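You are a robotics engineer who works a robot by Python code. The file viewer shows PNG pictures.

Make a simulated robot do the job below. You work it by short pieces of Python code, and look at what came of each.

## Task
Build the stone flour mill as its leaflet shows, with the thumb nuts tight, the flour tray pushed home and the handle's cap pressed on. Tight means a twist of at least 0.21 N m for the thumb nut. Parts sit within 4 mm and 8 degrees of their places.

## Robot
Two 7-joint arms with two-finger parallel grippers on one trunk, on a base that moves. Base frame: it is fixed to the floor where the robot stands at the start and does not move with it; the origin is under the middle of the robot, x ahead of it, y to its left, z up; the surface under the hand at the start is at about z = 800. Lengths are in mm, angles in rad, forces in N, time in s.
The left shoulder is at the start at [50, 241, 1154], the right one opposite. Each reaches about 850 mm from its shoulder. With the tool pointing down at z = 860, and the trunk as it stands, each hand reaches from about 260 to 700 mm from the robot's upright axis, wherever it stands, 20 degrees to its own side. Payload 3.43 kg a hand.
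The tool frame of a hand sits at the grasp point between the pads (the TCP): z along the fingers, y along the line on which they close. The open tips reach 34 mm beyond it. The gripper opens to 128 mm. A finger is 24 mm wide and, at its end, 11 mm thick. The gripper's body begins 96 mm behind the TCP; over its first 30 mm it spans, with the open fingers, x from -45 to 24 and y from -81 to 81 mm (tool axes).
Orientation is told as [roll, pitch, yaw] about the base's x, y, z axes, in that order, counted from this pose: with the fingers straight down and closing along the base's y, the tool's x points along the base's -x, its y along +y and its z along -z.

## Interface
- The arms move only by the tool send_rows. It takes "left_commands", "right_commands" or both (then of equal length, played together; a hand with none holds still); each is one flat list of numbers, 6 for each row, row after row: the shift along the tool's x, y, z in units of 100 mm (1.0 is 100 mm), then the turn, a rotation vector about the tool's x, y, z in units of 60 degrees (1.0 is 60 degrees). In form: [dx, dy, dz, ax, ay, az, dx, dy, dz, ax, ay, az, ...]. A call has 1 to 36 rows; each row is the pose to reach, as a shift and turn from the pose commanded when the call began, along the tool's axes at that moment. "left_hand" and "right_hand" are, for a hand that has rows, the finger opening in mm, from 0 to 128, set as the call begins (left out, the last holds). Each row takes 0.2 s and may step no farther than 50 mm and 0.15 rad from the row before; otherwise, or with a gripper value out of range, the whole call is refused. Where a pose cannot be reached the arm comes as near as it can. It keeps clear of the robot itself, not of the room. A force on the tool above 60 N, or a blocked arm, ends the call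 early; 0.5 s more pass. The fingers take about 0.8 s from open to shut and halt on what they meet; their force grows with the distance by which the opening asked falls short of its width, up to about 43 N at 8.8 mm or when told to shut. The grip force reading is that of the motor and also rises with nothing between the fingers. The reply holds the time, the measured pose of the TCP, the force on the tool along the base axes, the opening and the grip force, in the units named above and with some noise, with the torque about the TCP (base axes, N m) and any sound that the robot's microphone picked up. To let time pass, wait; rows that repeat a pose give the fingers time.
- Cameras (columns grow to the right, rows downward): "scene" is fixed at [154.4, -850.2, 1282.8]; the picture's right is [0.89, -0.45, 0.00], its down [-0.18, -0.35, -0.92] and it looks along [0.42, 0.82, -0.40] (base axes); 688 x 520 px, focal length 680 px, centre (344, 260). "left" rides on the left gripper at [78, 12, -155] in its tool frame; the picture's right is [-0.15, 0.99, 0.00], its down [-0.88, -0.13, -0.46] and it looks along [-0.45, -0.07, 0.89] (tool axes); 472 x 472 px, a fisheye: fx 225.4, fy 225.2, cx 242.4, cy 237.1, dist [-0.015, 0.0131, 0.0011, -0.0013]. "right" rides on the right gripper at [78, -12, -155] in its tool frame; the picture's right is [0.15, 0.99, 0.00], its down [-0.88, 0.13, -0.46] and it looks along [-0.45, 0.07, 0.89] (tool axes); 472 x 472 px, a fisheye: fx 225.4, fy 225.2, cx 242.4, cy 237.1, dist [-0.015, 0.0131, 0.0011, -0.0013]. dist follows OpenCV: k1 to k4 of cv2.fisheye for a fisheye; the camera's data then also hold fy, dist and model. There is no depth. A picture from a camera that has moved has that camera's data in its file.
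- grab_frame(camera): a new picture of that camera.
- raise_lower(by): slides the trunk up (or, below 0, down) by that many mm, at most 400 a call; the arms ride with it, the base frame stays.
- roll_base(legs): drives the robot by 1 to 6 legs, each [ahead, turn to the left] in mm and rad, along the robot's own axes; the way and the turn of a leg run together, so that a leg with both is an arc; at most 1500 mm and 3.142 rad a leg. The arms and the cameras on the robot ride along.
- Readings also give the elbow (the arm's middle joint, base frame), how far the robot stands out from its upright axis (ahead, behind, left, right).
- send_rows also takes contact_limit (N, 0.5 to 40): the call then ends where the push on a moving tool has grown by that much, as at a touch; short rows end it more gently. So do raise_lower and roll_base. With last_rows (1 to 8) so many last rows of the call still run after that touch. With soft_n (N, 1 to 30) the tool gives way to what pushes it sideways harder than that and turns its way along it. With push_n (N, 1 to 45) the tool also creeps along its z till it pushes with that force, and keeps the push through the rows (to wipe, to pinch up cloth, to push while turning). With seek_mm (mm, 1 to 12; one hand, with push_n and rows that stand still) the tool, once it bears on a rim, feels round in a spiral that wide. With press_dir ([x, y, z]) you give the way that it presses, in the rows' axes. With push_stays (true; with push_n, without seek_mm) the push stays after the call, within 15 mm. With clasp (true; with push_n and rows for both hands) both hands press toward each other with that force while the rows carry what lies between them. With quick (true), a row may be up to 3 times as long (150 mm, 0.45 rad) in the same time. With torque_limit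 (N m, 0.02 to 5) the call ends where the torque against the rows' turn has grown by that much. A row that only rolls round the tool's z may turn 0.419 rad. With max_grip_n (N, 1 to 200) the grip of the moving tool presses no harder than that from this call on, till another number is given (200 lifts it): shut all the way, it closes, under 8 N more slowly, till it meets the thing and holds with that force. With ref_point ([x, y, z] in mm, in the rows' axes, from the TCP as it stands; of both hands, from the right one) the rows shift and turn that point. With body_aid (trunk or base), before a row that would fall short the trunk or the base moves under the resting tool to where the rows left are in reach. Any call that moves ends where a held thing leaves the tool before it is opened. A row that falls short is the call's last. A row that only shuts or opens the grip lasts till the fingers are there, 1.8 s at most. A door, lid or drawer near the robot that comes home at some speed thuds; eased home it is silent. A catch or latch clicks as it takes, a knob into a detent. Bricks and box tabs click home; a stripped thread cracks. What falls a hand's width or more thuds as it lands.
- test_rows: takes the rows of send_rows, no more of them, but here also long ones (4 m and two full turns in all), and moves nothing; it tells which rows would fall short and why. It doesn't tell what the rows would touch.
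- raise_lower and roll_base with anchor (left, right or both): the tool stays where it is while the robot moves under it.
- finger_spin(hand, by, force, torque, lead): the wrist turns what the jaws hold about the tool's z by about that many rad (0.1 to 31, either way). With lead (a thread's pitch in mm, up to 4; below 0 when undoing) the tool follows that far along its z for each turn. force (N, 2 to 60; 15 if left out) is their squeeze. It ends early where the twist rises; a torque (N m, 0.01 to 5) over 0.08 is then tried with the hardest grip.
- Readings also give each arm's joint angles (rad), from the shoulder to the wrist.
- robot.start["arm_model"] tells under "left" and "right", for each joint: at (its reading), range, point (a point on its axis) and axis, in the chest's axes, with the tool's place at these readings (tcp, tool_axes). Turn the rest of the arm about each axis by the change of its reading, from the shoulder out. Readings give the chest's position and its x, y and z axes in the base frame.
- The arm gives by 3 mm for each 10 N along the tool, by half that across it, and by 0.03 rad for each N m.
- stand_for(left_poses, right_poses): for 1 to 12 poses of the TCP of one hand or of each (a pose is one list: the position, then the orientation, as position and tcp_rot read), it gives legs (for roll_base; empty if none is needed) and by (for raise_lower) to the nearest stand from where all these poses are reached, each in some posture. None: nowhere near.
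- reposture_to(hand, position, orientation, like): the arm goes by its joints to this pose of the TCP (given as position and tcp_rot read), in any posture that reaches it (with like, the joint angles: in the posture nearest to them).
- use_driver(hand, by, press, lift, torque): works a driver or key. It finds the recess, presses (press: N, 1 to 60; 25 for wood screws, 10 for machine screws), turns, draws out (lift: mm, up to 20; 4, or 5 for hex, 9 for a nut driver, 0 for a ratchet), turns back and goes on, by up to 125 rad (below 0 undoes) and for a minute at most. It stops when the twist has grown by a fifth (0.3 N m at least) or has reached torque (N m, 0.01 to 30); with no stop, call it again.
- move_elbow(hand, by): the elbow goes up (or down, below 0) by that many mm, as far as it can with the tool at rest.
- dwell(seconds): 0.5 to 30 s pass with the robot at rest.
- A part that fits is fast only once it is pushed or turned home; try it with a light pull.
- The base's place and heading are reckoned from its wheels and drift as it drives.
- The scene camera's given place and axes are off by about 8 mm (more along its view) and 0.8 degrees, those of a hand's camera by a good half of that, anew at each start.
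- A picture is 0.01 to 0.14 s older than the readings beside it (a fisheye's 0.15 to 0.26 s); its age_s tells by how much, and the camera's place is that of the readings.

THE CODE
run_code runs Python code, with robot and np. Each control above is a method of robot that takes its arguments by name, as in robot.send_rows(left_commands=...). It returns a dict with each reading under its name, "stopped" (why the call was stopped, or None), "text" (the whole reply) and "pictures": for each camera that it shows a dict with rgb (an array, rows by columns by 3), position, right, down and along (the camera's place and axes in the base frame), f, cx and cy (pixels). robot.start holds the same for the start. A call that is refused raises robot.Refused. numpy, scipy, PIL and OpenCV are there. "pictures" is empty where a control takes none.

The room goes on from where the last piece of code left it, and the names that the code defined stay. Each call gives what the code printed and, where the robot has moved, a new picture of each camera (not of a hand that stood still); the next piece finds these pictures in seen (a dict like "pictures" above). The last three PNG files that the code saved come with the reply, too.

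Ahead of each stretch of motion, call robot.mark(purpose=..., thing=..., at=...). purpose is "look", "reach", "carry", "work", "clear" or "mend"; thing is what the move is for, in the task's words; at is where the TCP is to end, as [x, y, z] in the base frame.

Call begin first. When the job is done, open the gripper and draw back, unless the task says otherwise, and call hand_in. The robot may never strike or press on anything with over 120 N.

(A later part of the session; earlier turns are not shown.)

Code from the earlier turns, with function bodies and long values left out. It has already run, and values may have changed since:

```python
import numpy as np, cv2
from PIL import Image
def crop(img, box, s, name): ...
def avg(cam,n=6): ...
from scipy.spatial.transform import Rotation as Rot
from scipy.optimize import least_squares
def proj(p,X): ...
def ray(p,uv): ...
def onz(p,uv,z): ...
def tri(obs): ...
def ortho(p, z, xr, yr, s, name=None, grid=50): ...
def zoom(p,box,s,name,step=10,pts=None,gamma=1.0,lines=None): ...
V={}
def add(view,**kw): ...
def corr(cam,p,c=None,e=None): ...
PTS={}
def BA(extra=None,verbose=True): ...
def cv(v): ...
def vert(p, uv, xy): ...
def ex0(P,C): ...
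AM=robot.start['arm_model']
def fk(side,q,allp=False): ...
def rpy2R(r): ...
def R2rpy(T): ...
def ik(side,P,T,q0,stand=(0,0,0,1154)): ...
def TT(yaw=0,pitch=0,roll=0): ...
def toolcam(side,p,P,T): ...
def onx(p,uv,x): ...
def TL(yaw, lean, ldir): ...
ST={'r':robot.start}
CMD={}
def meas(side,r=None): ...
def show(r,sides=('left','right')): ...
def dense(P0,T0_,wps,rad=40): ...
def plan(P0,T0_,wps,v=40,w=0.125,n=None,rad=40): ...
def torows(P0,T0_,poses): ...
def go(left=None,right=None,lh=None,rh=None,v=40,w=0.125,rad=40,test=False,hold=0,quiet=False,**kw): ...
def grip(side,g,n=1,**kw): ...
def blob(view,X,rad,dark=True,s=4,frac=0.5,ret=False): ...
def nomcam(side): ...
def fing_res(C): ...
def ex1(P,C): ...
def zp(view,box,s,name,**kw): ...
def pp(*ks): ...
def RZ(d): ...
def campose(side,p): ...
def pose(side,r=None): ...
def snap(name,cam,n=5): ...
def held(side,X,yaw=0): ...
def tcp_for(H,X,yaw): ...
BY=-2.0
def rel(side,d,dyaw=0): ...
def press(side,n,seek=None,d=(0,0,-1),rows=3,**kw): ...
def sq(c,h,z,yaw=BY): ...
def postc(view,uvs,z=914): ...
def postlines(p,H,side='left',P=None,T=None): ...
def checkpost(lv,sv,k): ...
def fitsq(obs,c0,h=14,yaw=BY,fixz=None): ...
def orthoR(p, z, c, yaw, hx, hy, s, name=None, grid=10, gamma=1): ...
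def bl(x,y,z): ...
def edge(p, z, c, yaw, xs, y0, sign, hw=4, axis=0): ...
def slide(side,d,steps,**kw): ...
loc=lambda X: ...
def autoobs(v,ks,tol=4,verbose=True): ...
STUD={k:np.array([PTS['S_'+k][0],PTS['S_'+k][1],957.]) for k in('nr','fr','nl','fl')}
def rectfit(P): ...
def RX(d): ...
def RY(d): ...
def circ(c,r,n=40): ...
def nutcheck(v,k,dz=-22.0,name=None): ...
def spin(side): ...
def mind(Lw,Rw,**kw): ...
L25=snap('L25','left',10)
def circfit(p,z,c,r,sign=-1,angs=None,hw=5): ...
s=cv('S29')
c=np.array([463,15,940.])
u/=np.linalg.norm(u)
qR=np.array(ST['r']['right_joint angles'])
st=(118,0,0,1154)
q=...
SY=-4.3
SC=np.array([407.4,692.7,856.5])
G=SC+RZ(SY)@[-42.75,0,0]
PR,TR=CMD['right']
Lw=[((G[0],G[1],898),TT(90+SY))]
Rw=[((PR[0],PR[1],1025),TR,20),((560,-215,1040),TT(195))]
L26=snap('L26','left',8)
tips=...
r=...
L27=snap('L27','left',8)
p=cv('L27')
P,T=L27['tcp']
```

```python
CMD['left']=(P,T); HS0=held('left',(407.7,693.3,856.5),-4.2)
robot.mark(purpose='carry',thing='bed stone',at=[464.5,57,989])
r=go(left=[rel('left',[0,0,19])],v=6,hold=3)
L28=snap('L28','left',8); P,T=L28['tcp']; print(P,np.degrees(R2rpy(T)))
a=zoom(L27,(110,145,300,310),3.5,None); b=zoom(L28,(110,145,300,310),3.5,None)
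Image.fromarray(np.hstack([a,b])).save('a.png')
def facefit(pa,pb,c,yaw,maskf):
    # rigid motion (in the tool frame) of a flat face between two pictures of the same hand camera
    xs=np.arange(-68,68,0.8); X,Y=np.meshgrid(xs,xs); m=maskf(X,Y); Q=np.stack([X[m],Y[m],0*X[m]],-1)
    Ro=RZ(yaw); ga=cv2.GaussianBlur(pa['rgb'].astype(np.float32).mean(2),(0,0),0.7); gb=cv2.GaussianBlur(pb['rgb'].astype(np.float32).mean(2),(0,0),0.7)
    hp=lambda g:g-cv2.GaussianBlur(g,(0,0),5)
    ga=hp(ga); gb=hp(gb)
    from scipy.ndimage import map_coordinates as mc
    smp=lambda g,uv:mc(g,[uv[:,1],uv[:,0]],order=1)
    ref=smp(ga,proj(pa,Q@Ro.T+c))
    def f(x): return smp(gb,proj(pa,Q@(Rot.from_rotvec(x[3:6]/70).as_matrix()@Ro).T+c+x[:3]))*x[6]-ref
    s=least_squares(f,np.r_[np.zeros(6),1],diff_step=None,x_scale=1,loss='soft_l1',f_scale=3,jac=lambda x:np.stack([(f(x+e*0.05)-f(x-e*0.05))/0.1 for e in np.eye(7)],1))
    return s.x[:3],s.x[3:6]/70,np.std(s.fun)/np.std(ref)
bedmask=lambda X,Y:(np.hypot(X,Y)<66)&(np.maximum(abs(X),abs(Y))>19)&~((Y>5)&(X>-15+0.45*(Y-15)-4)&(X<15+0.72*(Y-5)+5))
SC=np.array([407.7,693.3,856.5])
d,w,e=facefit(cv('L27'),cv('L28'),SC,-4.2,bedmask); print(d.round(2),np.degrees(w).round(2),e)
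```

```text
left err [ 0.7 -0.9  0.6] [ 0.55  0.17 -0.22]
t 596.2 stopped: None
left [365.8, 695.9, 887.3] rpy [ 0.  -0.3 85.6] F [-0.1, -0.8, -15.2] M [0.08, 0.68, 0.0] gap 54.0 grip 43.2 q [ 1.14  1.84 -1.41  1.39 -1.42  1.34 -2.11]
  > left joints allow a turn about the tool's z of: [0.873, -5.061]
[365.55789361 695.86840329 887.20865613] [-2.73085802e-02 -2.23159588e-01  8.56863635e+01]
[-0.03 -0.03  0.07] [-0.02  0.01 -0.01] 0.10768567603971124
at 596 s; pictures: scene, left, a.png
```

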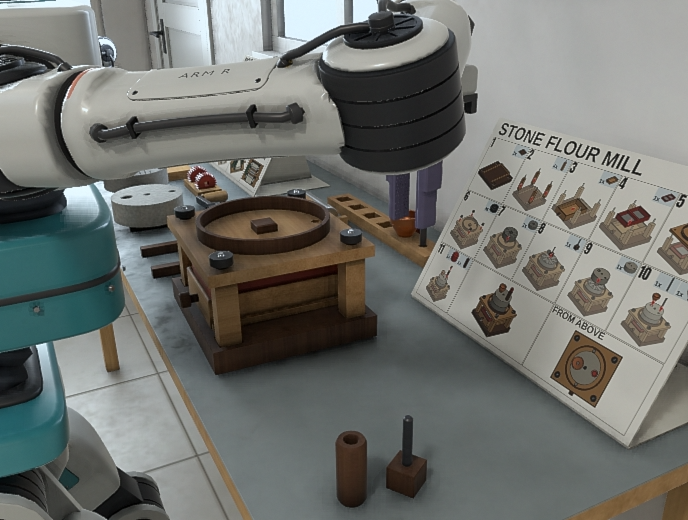

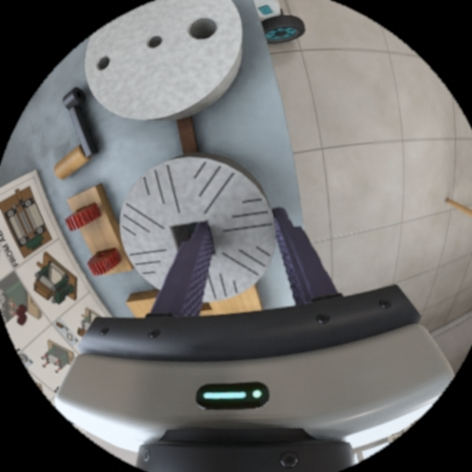

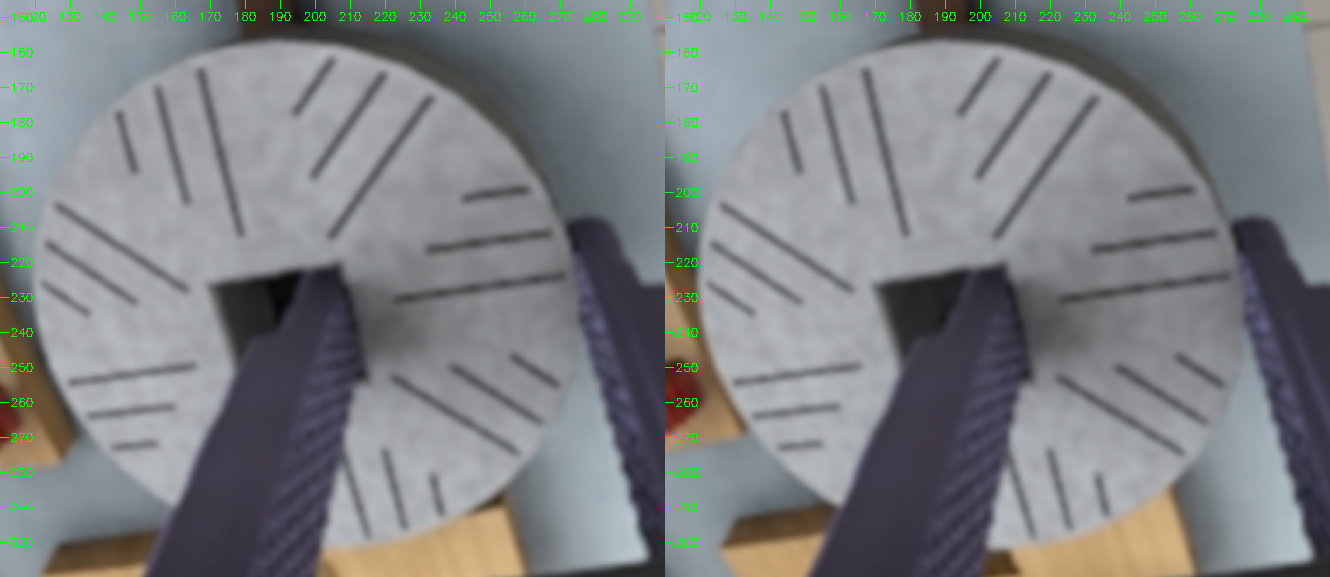

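```python
BO=np.array([463.6,14.4,949.3])
CMD['left']=(P,T)
Pt,Tt=tcp_for(HS0,(BO[0],BO[1],996),BY-90)
wp=[((P[0]+5,P[1]-10,1040),T,70),((Pt[0],Pt[1]+40,1040),RZ(6)@Tt,30),((Pt[0],Pt[1],1030),Tt,10),(Pt,Tt)]
print(Pt); go(left=wp,test=True,v=32,w=0.1)
robot.mark(purpose='carry',thing='bed stone',at=list(Pt-[0,0,16.5]))
go(left=wp,v=32,w=0.1,hold=3)
L29=snap('L29','left',8); R25=snap('R25','right',8); S30=snap('S30','scene',8); P,T=L29['tcp']
d,w,e=facefit(cv('L27'),cv('L29'),SC,-4.2,bedmask); print('slip',d.round(2),np.degrees(w).round(2),e)
c=P+T@HS0[0]; Ro=T@HS0[1]; print('stone top',c.round(1),Rot.from_matrix(Ro).as_euler('xyz',degrees=True).round(2))
p=cv('L29'); zoom(p,(60,90,350,320),4.5,'a.png',lines=[proj(p,circ([BO[0],BO[1],959.3],94,90)),proj(p,circ([BO[0],BO[1],959.3],86,90))]+[proj(p,circ(PTS['U_'+k],3.2)) for k in STUD])
s=cv('S30'); zoom(s,(185,160,345,265),8,'b.png',lines=[proj(s,circ(c,70,90)),proj(s,circ(c-[0,0,40],70,90))]);
```

```text
[ 465.41053776   57.1509397  1007.198064  ]
27 rows; every row is in reach
left err [ 1.1 -0.1  3.4] [ 0.2  -0.14  0.2 ]
t 603.1 stopped: None
left [466.5, 57.1, 1010.6] rpy [ 0.   0.1 -1.8] F [0.1, -0.9, -15.0] M [0.67, -0.03, -0.03] gap 54.0 grip 43.0 q [ 1.69  0.44 -1.39  2.01 -1.37  1.73 -1.57]
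  > left joints allow a turn about the tool's z of: [1.396, -5.411]
slip [ 0.24  0.25 -0.56] [-0.    0.01  0.05] 0.3534138665314447
stone top [465.   14.9 998.4] [ 8.000e-02  1.200e-01 -9.182e+01]
at 603 s; pictures: scene, left, a.png, b.png
```

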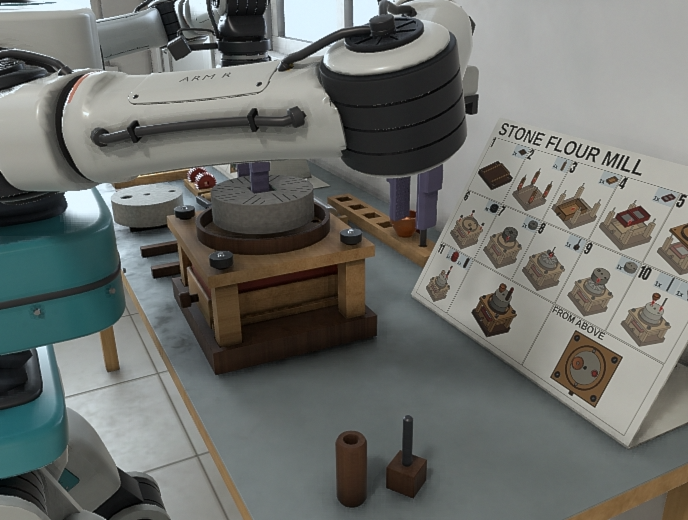

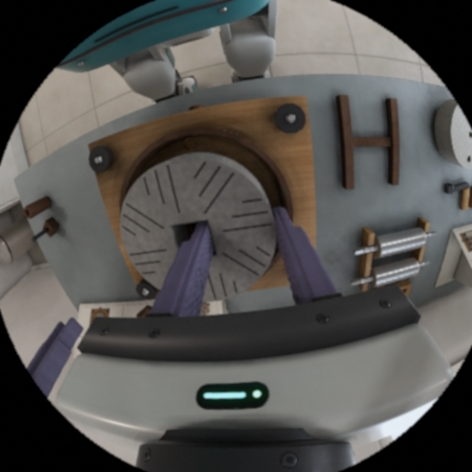

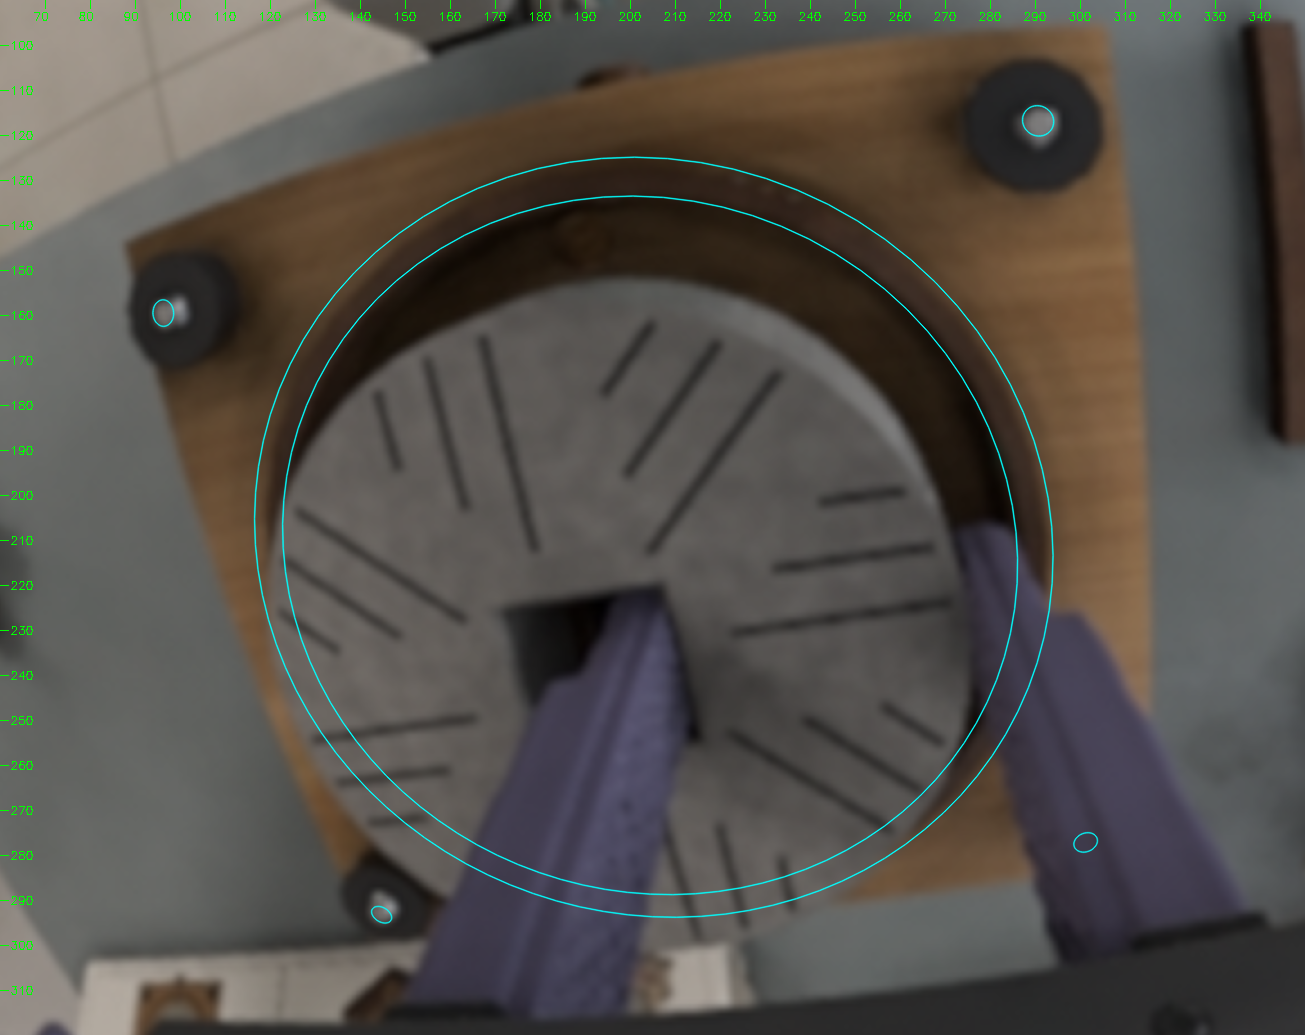

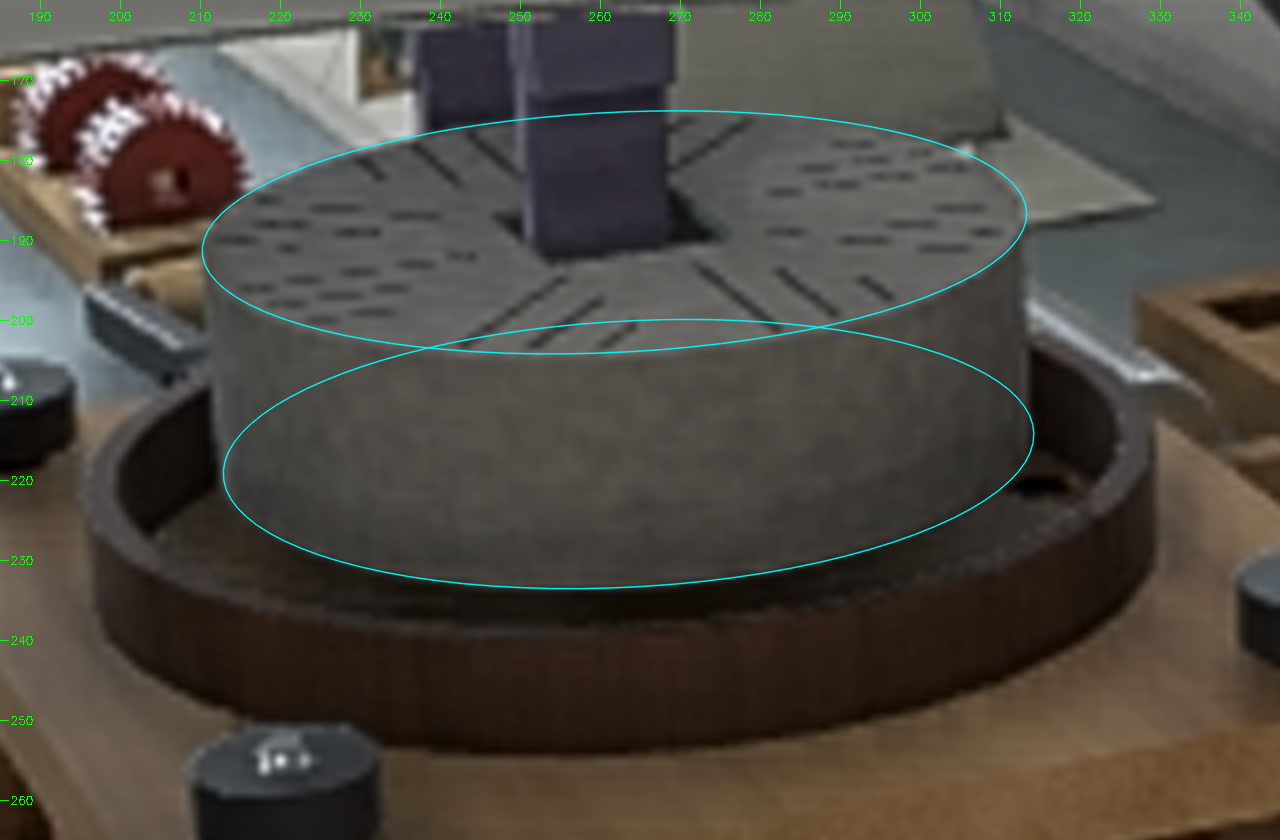

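```python
import inspect
pS=snap('S31','scene'); pL=snap('L30','left')
P,T=pose('left'); print(P,np.degrees(R2rpy(T)))
Xs=P+T@HS0[0]; Ts=T@HS0[1]; print('stone top',Xs,np.degrees(Rot.from_matrix(Ts).as_euler('xyz')))
p=cv('S31'); Image.fromarray(cv2.resize(p['rgb'],None,fx=1.5,fy=1.5)).save('a.png')
p=cv('L30'); zoom(p,(0,0,472,472),2,'b.png',step=0,lines=[proj(p,circ(Xs,70)),proj(p,circ([463.6,14.4,959.3],86))])
p=cv('R25'); Image.fromarray(cv2.resize(p['rgb'],None,fx=2,fy=2)).save('c.png')
```

```text
[ 466.68008697   57.65643266 1009.68412348] [-0.09215952  0.11789724 -1.80013645]
stone top [465.01639331  14.92247296 998.39880822] [ 7.60713733e-02  1.16314420e-01 -9.18240972e+01]
at 603 s; pictures: a.png, b.png, c.png
```

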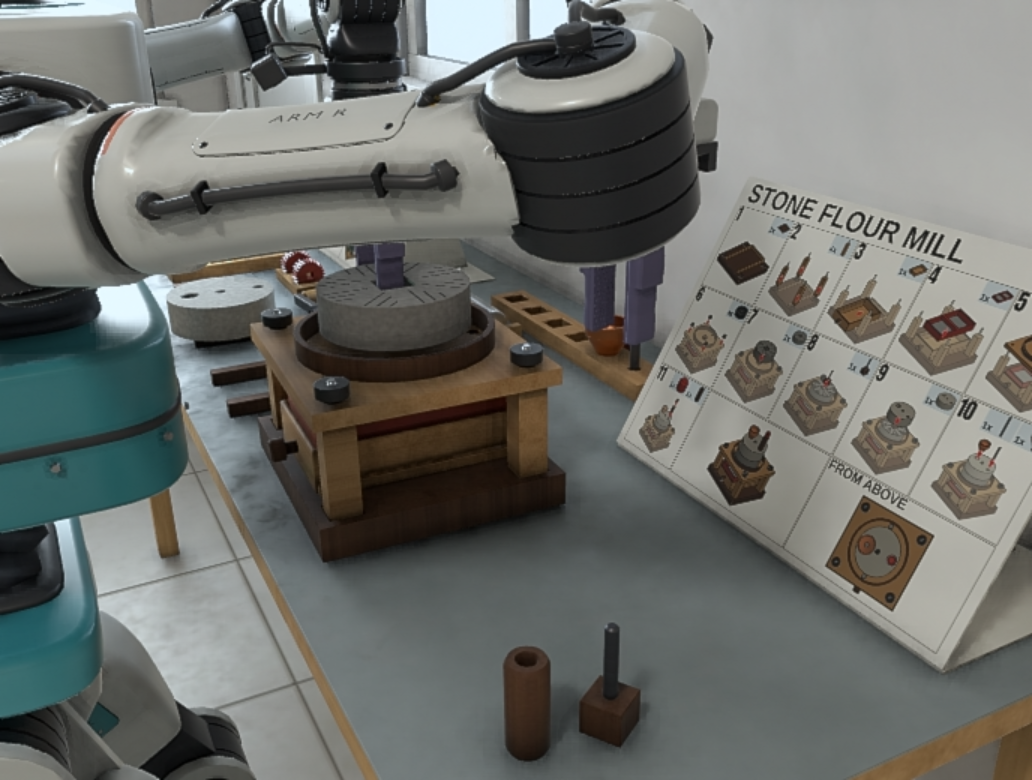

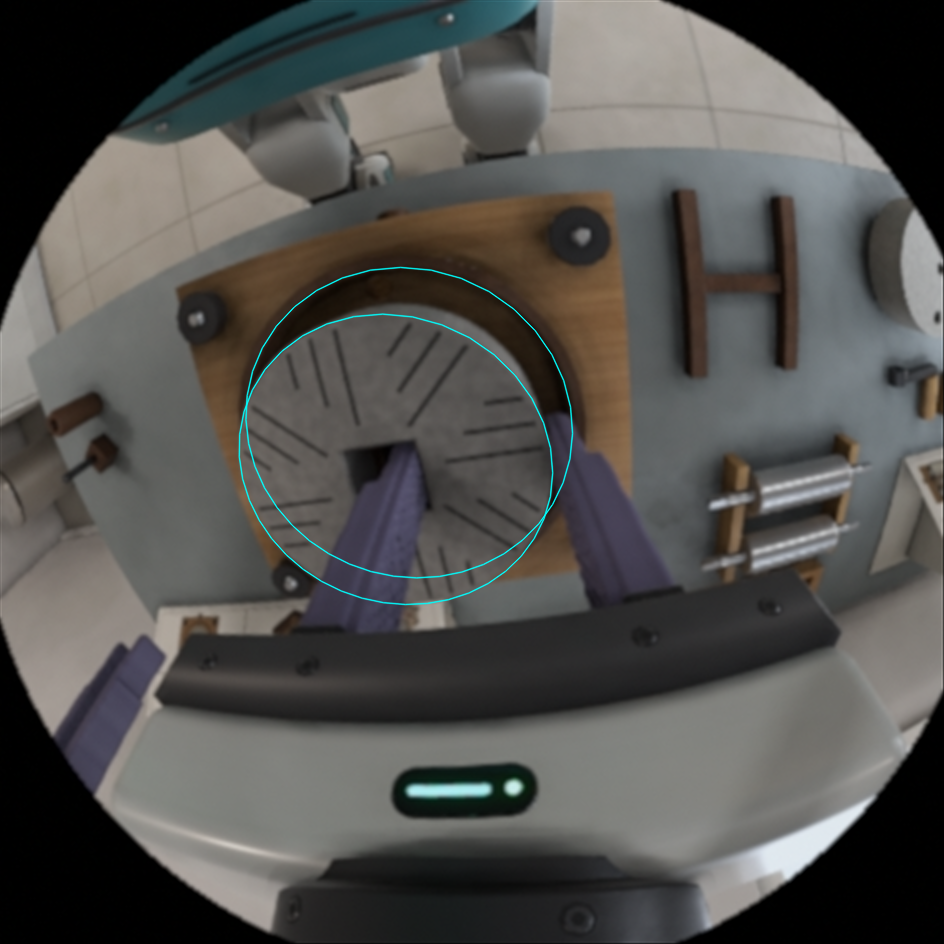

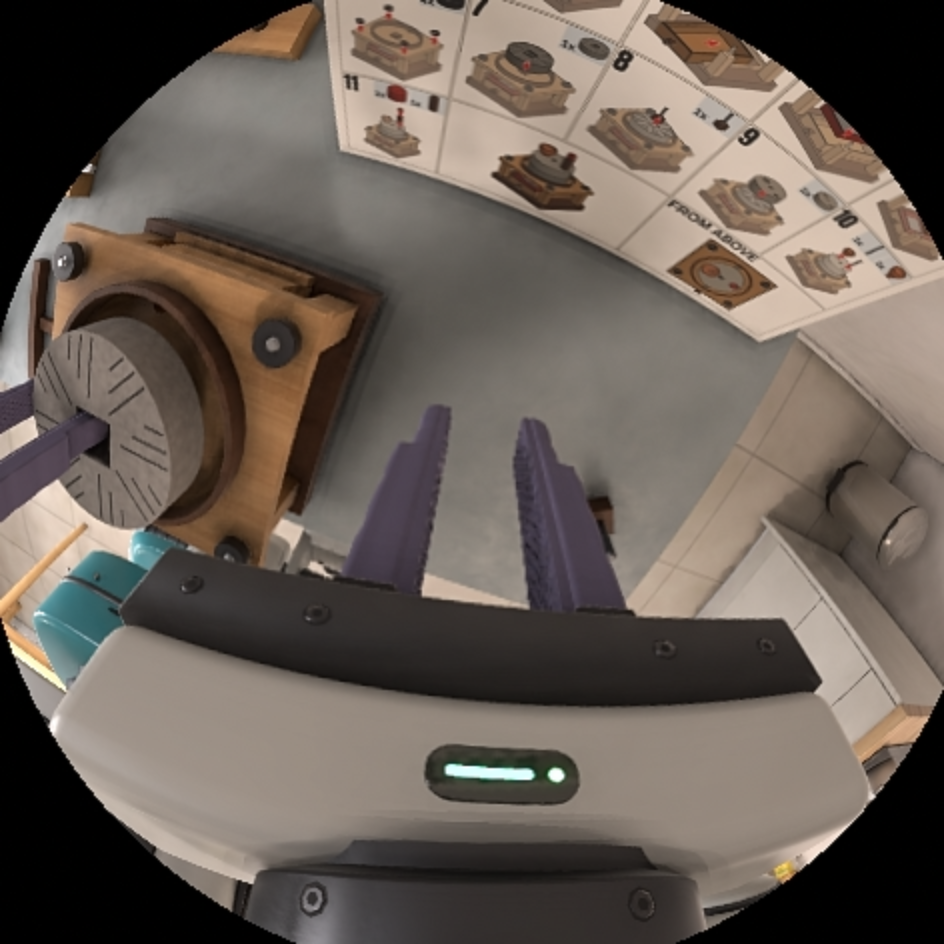

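```python
robot.mark(purpose='carry',thing='bed stone',at=[465.3,57.1,990.5])
r=go(left=[rel('left',[-1.3,-0.5,-5],-0.2),rel('left',[-1.3,-0.5,-22],-0.2)],v=3,rad=2,hold=2,contact_limit=12)
P,T=pose('left'); print(P,np.degrees(R2rpy(T)))
Xs=P+T@HS0[0]; Ts=T@HS0[1]; print('stone top',Xs,np.degrees(Rot.from_matrix(Ts).as_euler('xyz')))
```

```text
t 605.1 stopped: stopped in row 7 (left hand): the force on the tool changed by as much as was asked; the commanded pose now lies on the row's line, as far along as the tool got
left [463.6, 56.6, 1000.1] rpy [-0.5  0.1 -2.1] F [0.8, 0.5, -12.3] M [0.57, -0.15, 0.02] gap 54.0 grip 42.8 q [ 1.67  0.44 -1.41  2.03 -1.4   1.7  -1.57]
  > left joints allow a turn about the tool's z of: [1.396, -5.411]
  > stopped in row 7 (left hand): the force on the tool changed by as much as was asked; the commanded pose now lies on the row's line, as far along as the tool got
[464.19054531  57.1422504  999.96723218] [-0.53872773  0.13187822 -2.08104465]
stone top [462.31222607  14.33042641 989.0156491 ] [ 6.22733351e-02 -3.30258422e-01 -9.21040062e+01]
at 605 s; pictures: scene, left
```

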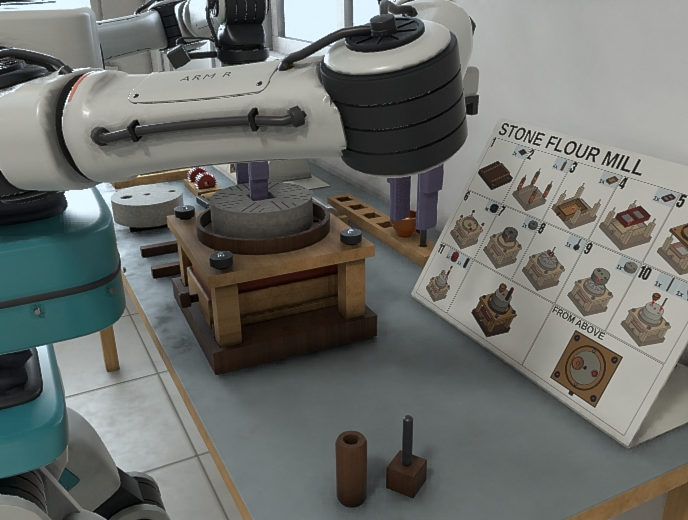

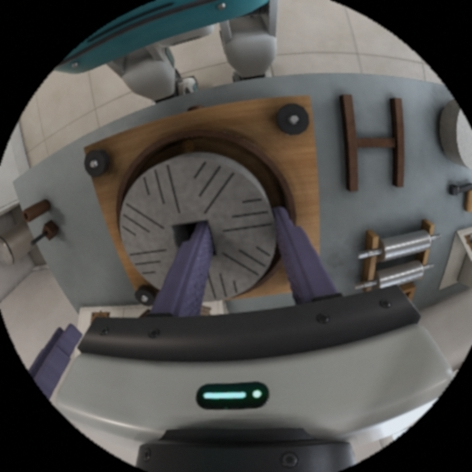

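```python
P,T=pose('left'); CMD['left']=(P,T)
robot.mark(purpose='carry',thing='bed stone',at=[465.5,57.1,990.5])
Pt,Tt=tcp_for(HS0,[463.6,14.4,989.5],-92.0)
print(Pt-P)
r=go(left=[(Pt,Tt),(Pt+[0,0,-14],Tt)],v=2,rad=0.5,hold=2,contact_limit=14)
P,T=pose('left'); print(P,np.degrees(R2rpy(T)))
Xs=P+T@HS0[0]; Ts=T@HS0[1]; print('stone top',Xs,np.degrees(Rot.from_matrix(Ts).as_euler('xyz')))
```

```text
[1.21999245 0.00868929 0.73083182]
t 607.8 stopped: stopped in row 11 (left hand): the force on the tool changed by as much as was asked; the commanded pose now lies on the row's line, as far along as the tool got
left [464.8, 59.7, 991.2] rpy [-0.1  0.1 -2.1] F [-1.3, 1.2, -14.8] M [0.62, -0.1, 0.02] gap 54.0 grip 43.1 q [ 1.66  0.45 -1.43  2.04 -1.42  1.7  -1.57]
  > left joints allow a turn about the tool's z of: [1.396, -5.411]
  > stopped in row 11 (left hand): the force on the tool changed by as much as was asked; the commanded pose now lies on the row's line, as far along as the tool got
[465.37261512  59.26895028 990.23744764] [-0.15400501  0.16143328 -2.0996874 ]
stone top [463.47664096  16.53243295 978.99854653] [ 3.25611073e-02  5.44509418e-02 -9.21235622e+01]
at 608 s; pictures: scene, left
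```

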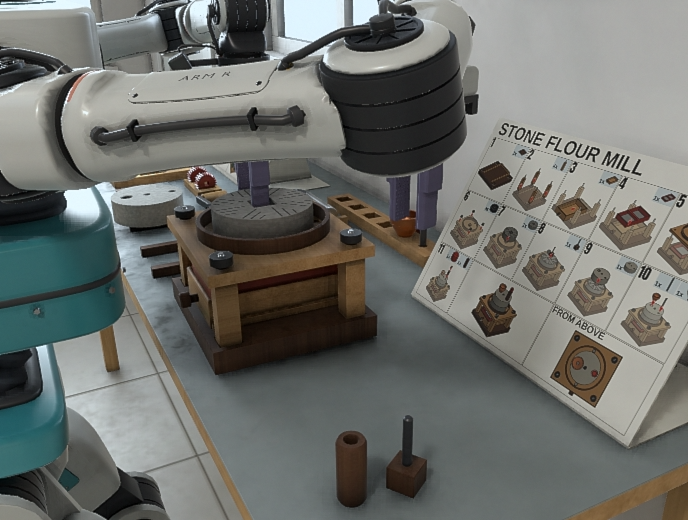

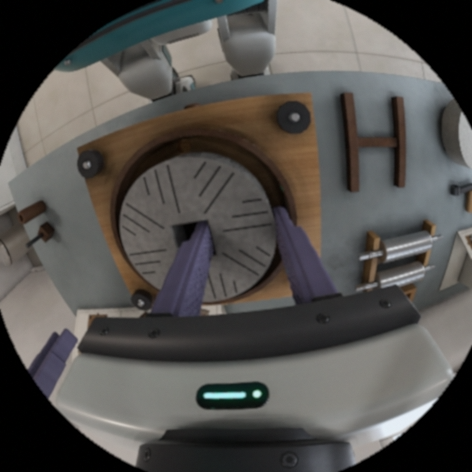

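```python
pS=snap('S32','scene'); pL=snap('L31','left')
a=V['S31'][1]['rgb'].astype(float); b=V['S32'][1]['rgb'].astype(float)
d=np.clip(np.abs(a-b).mean(2)*4,0,255).astype(np.uint8)
zoom(np.dstack([d]*3),(150,150,400,390),3.5,'a.png')
p=cv('S32'); zoom(p,(150,150,400,390),3.5,'b.png',lines=[proj(p,circ([463.6,14.4,979.3],70)),proj(p,circ([463.6,14.4,959.3],94))])
p=cv('L31'); zoom(p,(70,80,330,330),3.5,'c.png',lines=[proj(p,circ([463.6,14.4,979.3],70)),proj(p,circ([463.6,14.4,959.3],94))])
print(circfit(p,979.3,[463.6,14.4],70,-1,np.arange(100,330,10)))
print(circfit(p,959.3,[463.6,14.4],94,1,np.arange(100,260,10)))
```

```text
(array([462.99,  16.92,  70.19]), np.float64(0.15))
(array([462.59,  16.24,  91.9 ]), np.float64(0.34))
at 608 s; pictures: a.png, b.png, c.png
```

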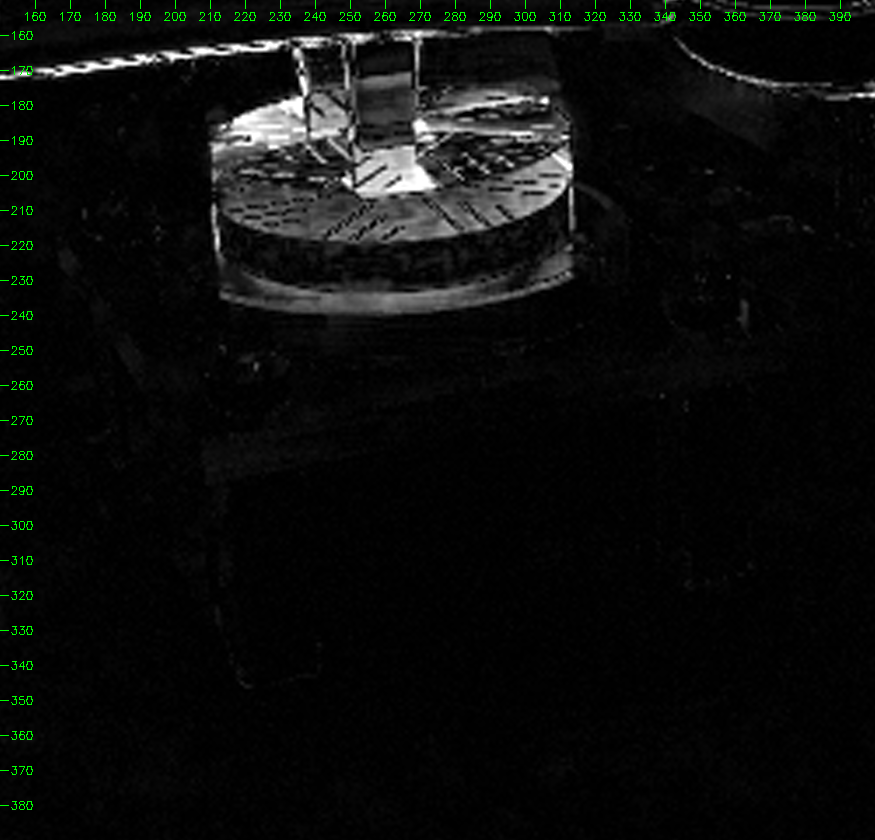

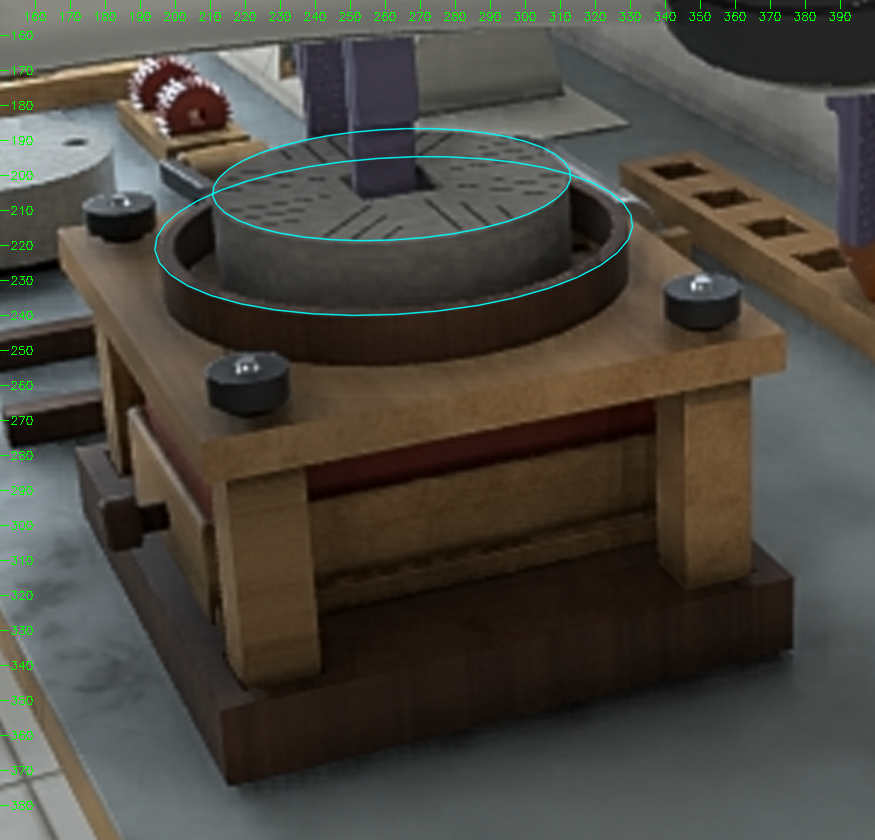

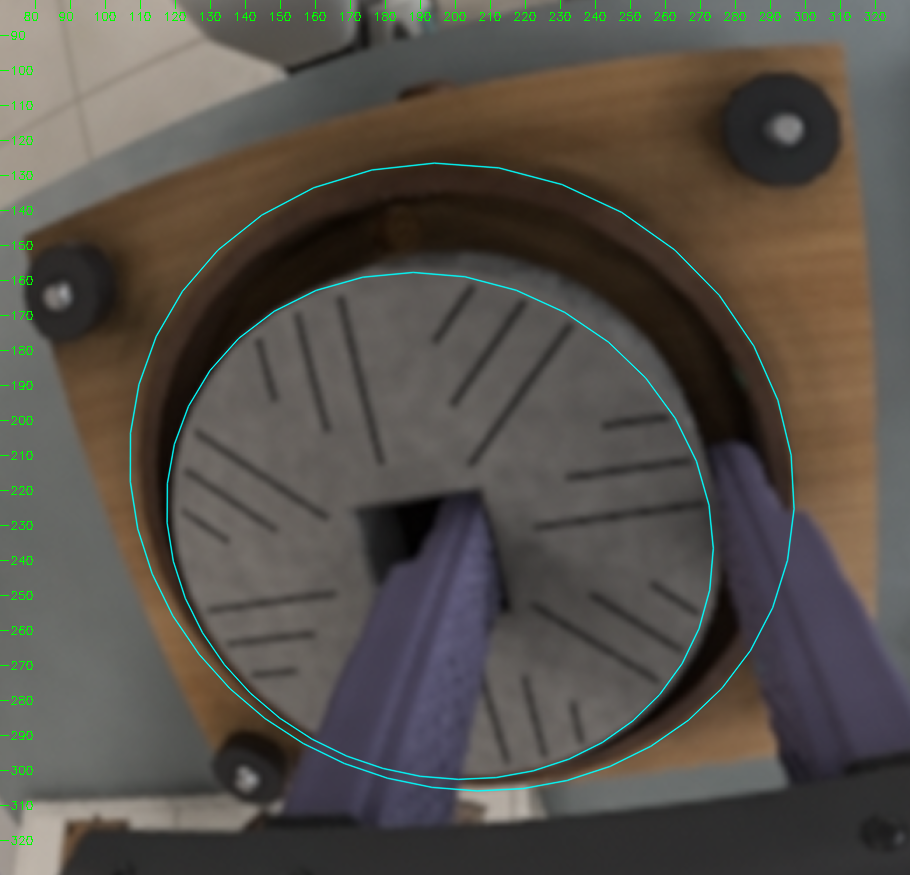

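```python
r=ST['r']; print(r['text']); print(list(V.keys())); print(robot.start['text'])
print(np.round(AM['left']['range'],2),np.round(AM['left']['point'],0),np.round(AM['left']['axis'],2),AM['left']['tcp'],AM['left']['at'])
p=cv('S0'); Image.fromarray(cv2.resize(p['rgb'],None,fx=1.5,fy=1.5)).save('a.png')
```

```text
time: 607.8
left_position: [464.8, 59.7, 991.2]
left_tcp_rot: [-0.002, 0.002, -0.037]
left_contact_force: [-1.3, 1.2, -14.8]
left_mean force: [-0.8, 2.51, -1.84]
left_torque: [0.62, -0.1, 0.02]
left_finger_gap: 54.0
left_grip_force: 43.1
left_joint angles: [1.656, 0.447, -1.426, 2.035, -1.417, 1.695, -1.574]
left_elbow: [455.1, 360.0, 1187.9]
right_position: [560.2, -216.4, 1038.9]
right_tcp_rot: [-0.004, -0.003, -2.885]
right_contact_force: [-1.3, 0.0, 0.0]
right_mean force: [-0.24, 0.25, 0.09]
right_torque: [-0.01, -0.03, 0.0]
right_finger_gap: 30.2
right_grip_force: 0.1
right_joint angles: [1.723, 0.813, -1.391, 1.799, -1.395, 1.824, 0.763]
right_elbow: [390.7, -454.6, 1195.9]
left joints allow a turn about the tool's z of: [1.396, -5.411]
trunk travel left (down, up): [-330.0, 71.0]
robot x, y, heading: [119.2, -1.3, 0.002]
stands out: [540.0, 280.0, 415.0, 519.0]
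chest position: [118.6, -0.1, 1158.0]
chest axes: [[1.0, -0.0006, -0.0008], [0.0006, 1.0, 0.0], [0.0008, 0.0, 1.0]]
stopped in row 11 (left hand): the force on the tool changed by as much as was asked; the commanded pose now lies on the row's line, as far along as the tool got
['S0', 'R0', 'L0', 'R1', 'L1', 'L2', 'R2', 'L3', 'L4', 'S4', 'L5', 'S5', 'L6', 'L7', 'S7', 'L8', 'L9', 'S9', 'L10', 'L11', 'S11', 'R3', 'L12', 'S12', 'R4', 'R5', 'R6', 'S13', 'R7', 'S14', 'R8', 'R9', 'S15', 'R10', 'R11', 'R12', 'S16', 'R13', 'S17', 'R14', 'S18', 'L13', 'R15', 'L14', 'R16', 'S19', 'L15', 'L16', 'R17', 'S20', 'L17', 'R18', 'S21', 'L18', 'R19', 'R20', 'L19', 'L20', 'R21', 'S22', 'S23', 'S24', 'L21', 'L22', 'S25', 'L23', 'R22', 'S26', 'S27', 'L24', 'R23', 'S28', 'S29', 'L25', 'L26', 'R24', 'L27', 'L28', 'L29', 'R25', 'S30', 'S31', 'L30', 'S32', 'L31']
time: 0.0
left_position: [314.5, 199.4, 1155.1]
left_tcp_rot: [0.0, 0.001, -0.001]
left_contact_force: [0.9, 0.2, 0.2]
left_torque: [0.01, 0.02, 0.01]
left_finger_gap: 128.1
left_grip_force: 0.1
left_joint angles: [2.009, 0.834, -1.222, 2.021, -0.962, 2.004, -1.761]
left_elbow: [247.7, 457.3, 1251.9]
right_position: [431.0, -90.6, 1064.4]
right_tcp_rot: [0.001, -0.002, 0.0]
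right_contact_force: [-0.6, 0.5, -0.1]
right_torque: [0.02, -0.03, 0.02]
right_finger_gap: 128.3
right_grip_force: 0.0
right_joint angles: [1.744, 0.45, -1.321, 1.689, -1.37, 1.871, -1.854]
right_elbow: [336.4, -356.5, 1208.9]
trunk travel left (down, up): [-325.0, 76.0]
robot x, y, heading: [-0.4, 3.1, -0.0]
stands out: [476.0, 280.0, 524.0, 423.0]
chest position: [0.9, 0.2, 1153.8]
chest axes: [[1.0, 0.0, 0.0], [0.0, 1.0, 0.0], [0.0, 0.0, 1.0]]
[[-1.15  2.97]
 [-0.4   2.57]
 [-2.57  2.57]
 [ 0.03  2.51]
 [-2.86  2.86]
 [-2.01  2.01]
 [-3.    3.  ]] [[ 50. 177.   0.]
 [ 50. 241.   0.]
 [107. 310.  26.]
 [248. 458. 100.]
 [280. 380. 151.]
 [315. 199. 237.]
 [315. 198. 182.]] [[ 0.   -1.    0.  ]
 [-0.42  0.    0.91]
 [-0.61 -0.74 -0.28]
 [ 0.63 -0.23 -0.74]
 [-0.17  0.89 -0.42]
 [ 0.98  0.19 -0.  ]
 [ 0.    0.    1.  ]] [315.4, 198.5, 0.8] [2.00818, 0.83357, -1.22243, 2.02074, -0.96168, 2.00399, -1.76191]
at 608 s; pictures: a.png
```

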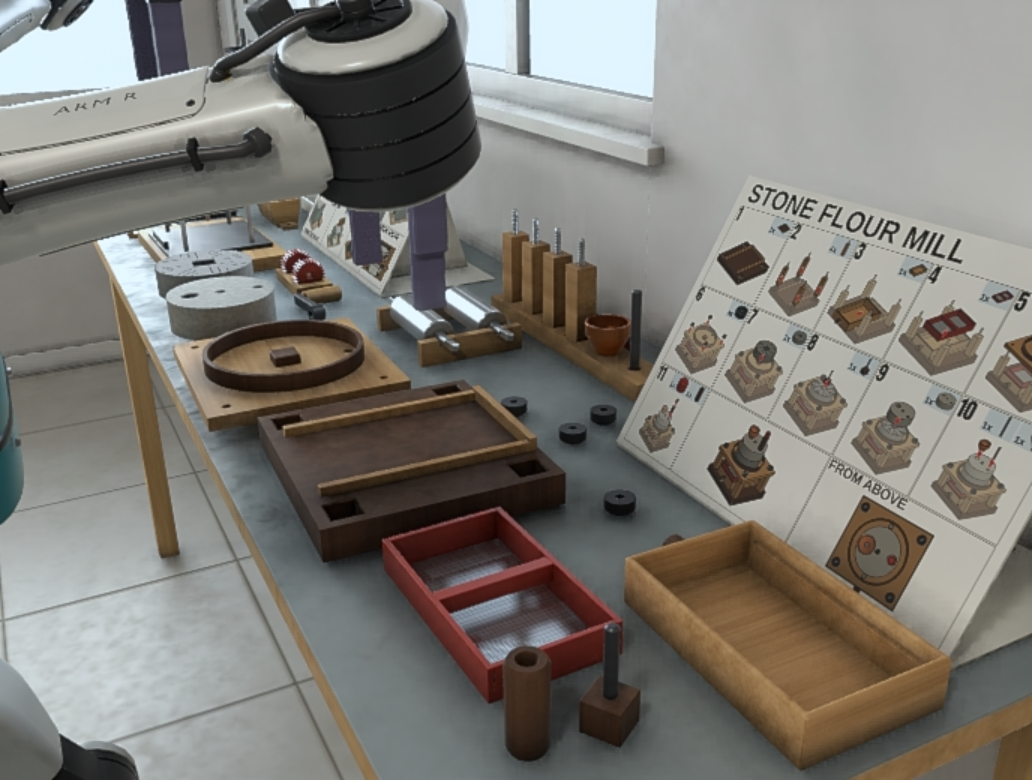

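```python
ims=[]
for n in ['L0','R0','L13','L14','L23','L24','L25','L26','L27','R22','R23','R24']:
    im=V[n][1]['rgb'].copy(); cv2.putText(im,n,(5,20),0,0.7,(0,255,0),2); ims.append(im)
    print(n,np.round(V[n][1]['position']))
Image.fromarray(np.vstack([np.hstack(ims[0:3]),np.hstack(ims[3:6])])).save('a.png')
Image.fromarray(np.vstack([np.hstack(ims[6:9]),np.hstack(ims[9:12])])).save('b.png')
```

```text
L0 [ 239.  209. 1310.]
R0 [ 353. -100. 1219.]
L13 [ 344.  303. 1106.]
L14 [ 344.  301. 1026.]
L23 [ 445.  158. 1155.]
L24 [ 351.  616. 1115.]
L25 [ 351.  615. 1115.]
L26 [ 348.  619. 1053.]
L27 [ 347.  621. 1023.]
R22 [ 725.   11. 1014.]
R23 [ 558.  -11. 1155.]
R24 [ 633. -186. 1194.]
at 608 s; pictures: a.png, b.png
```

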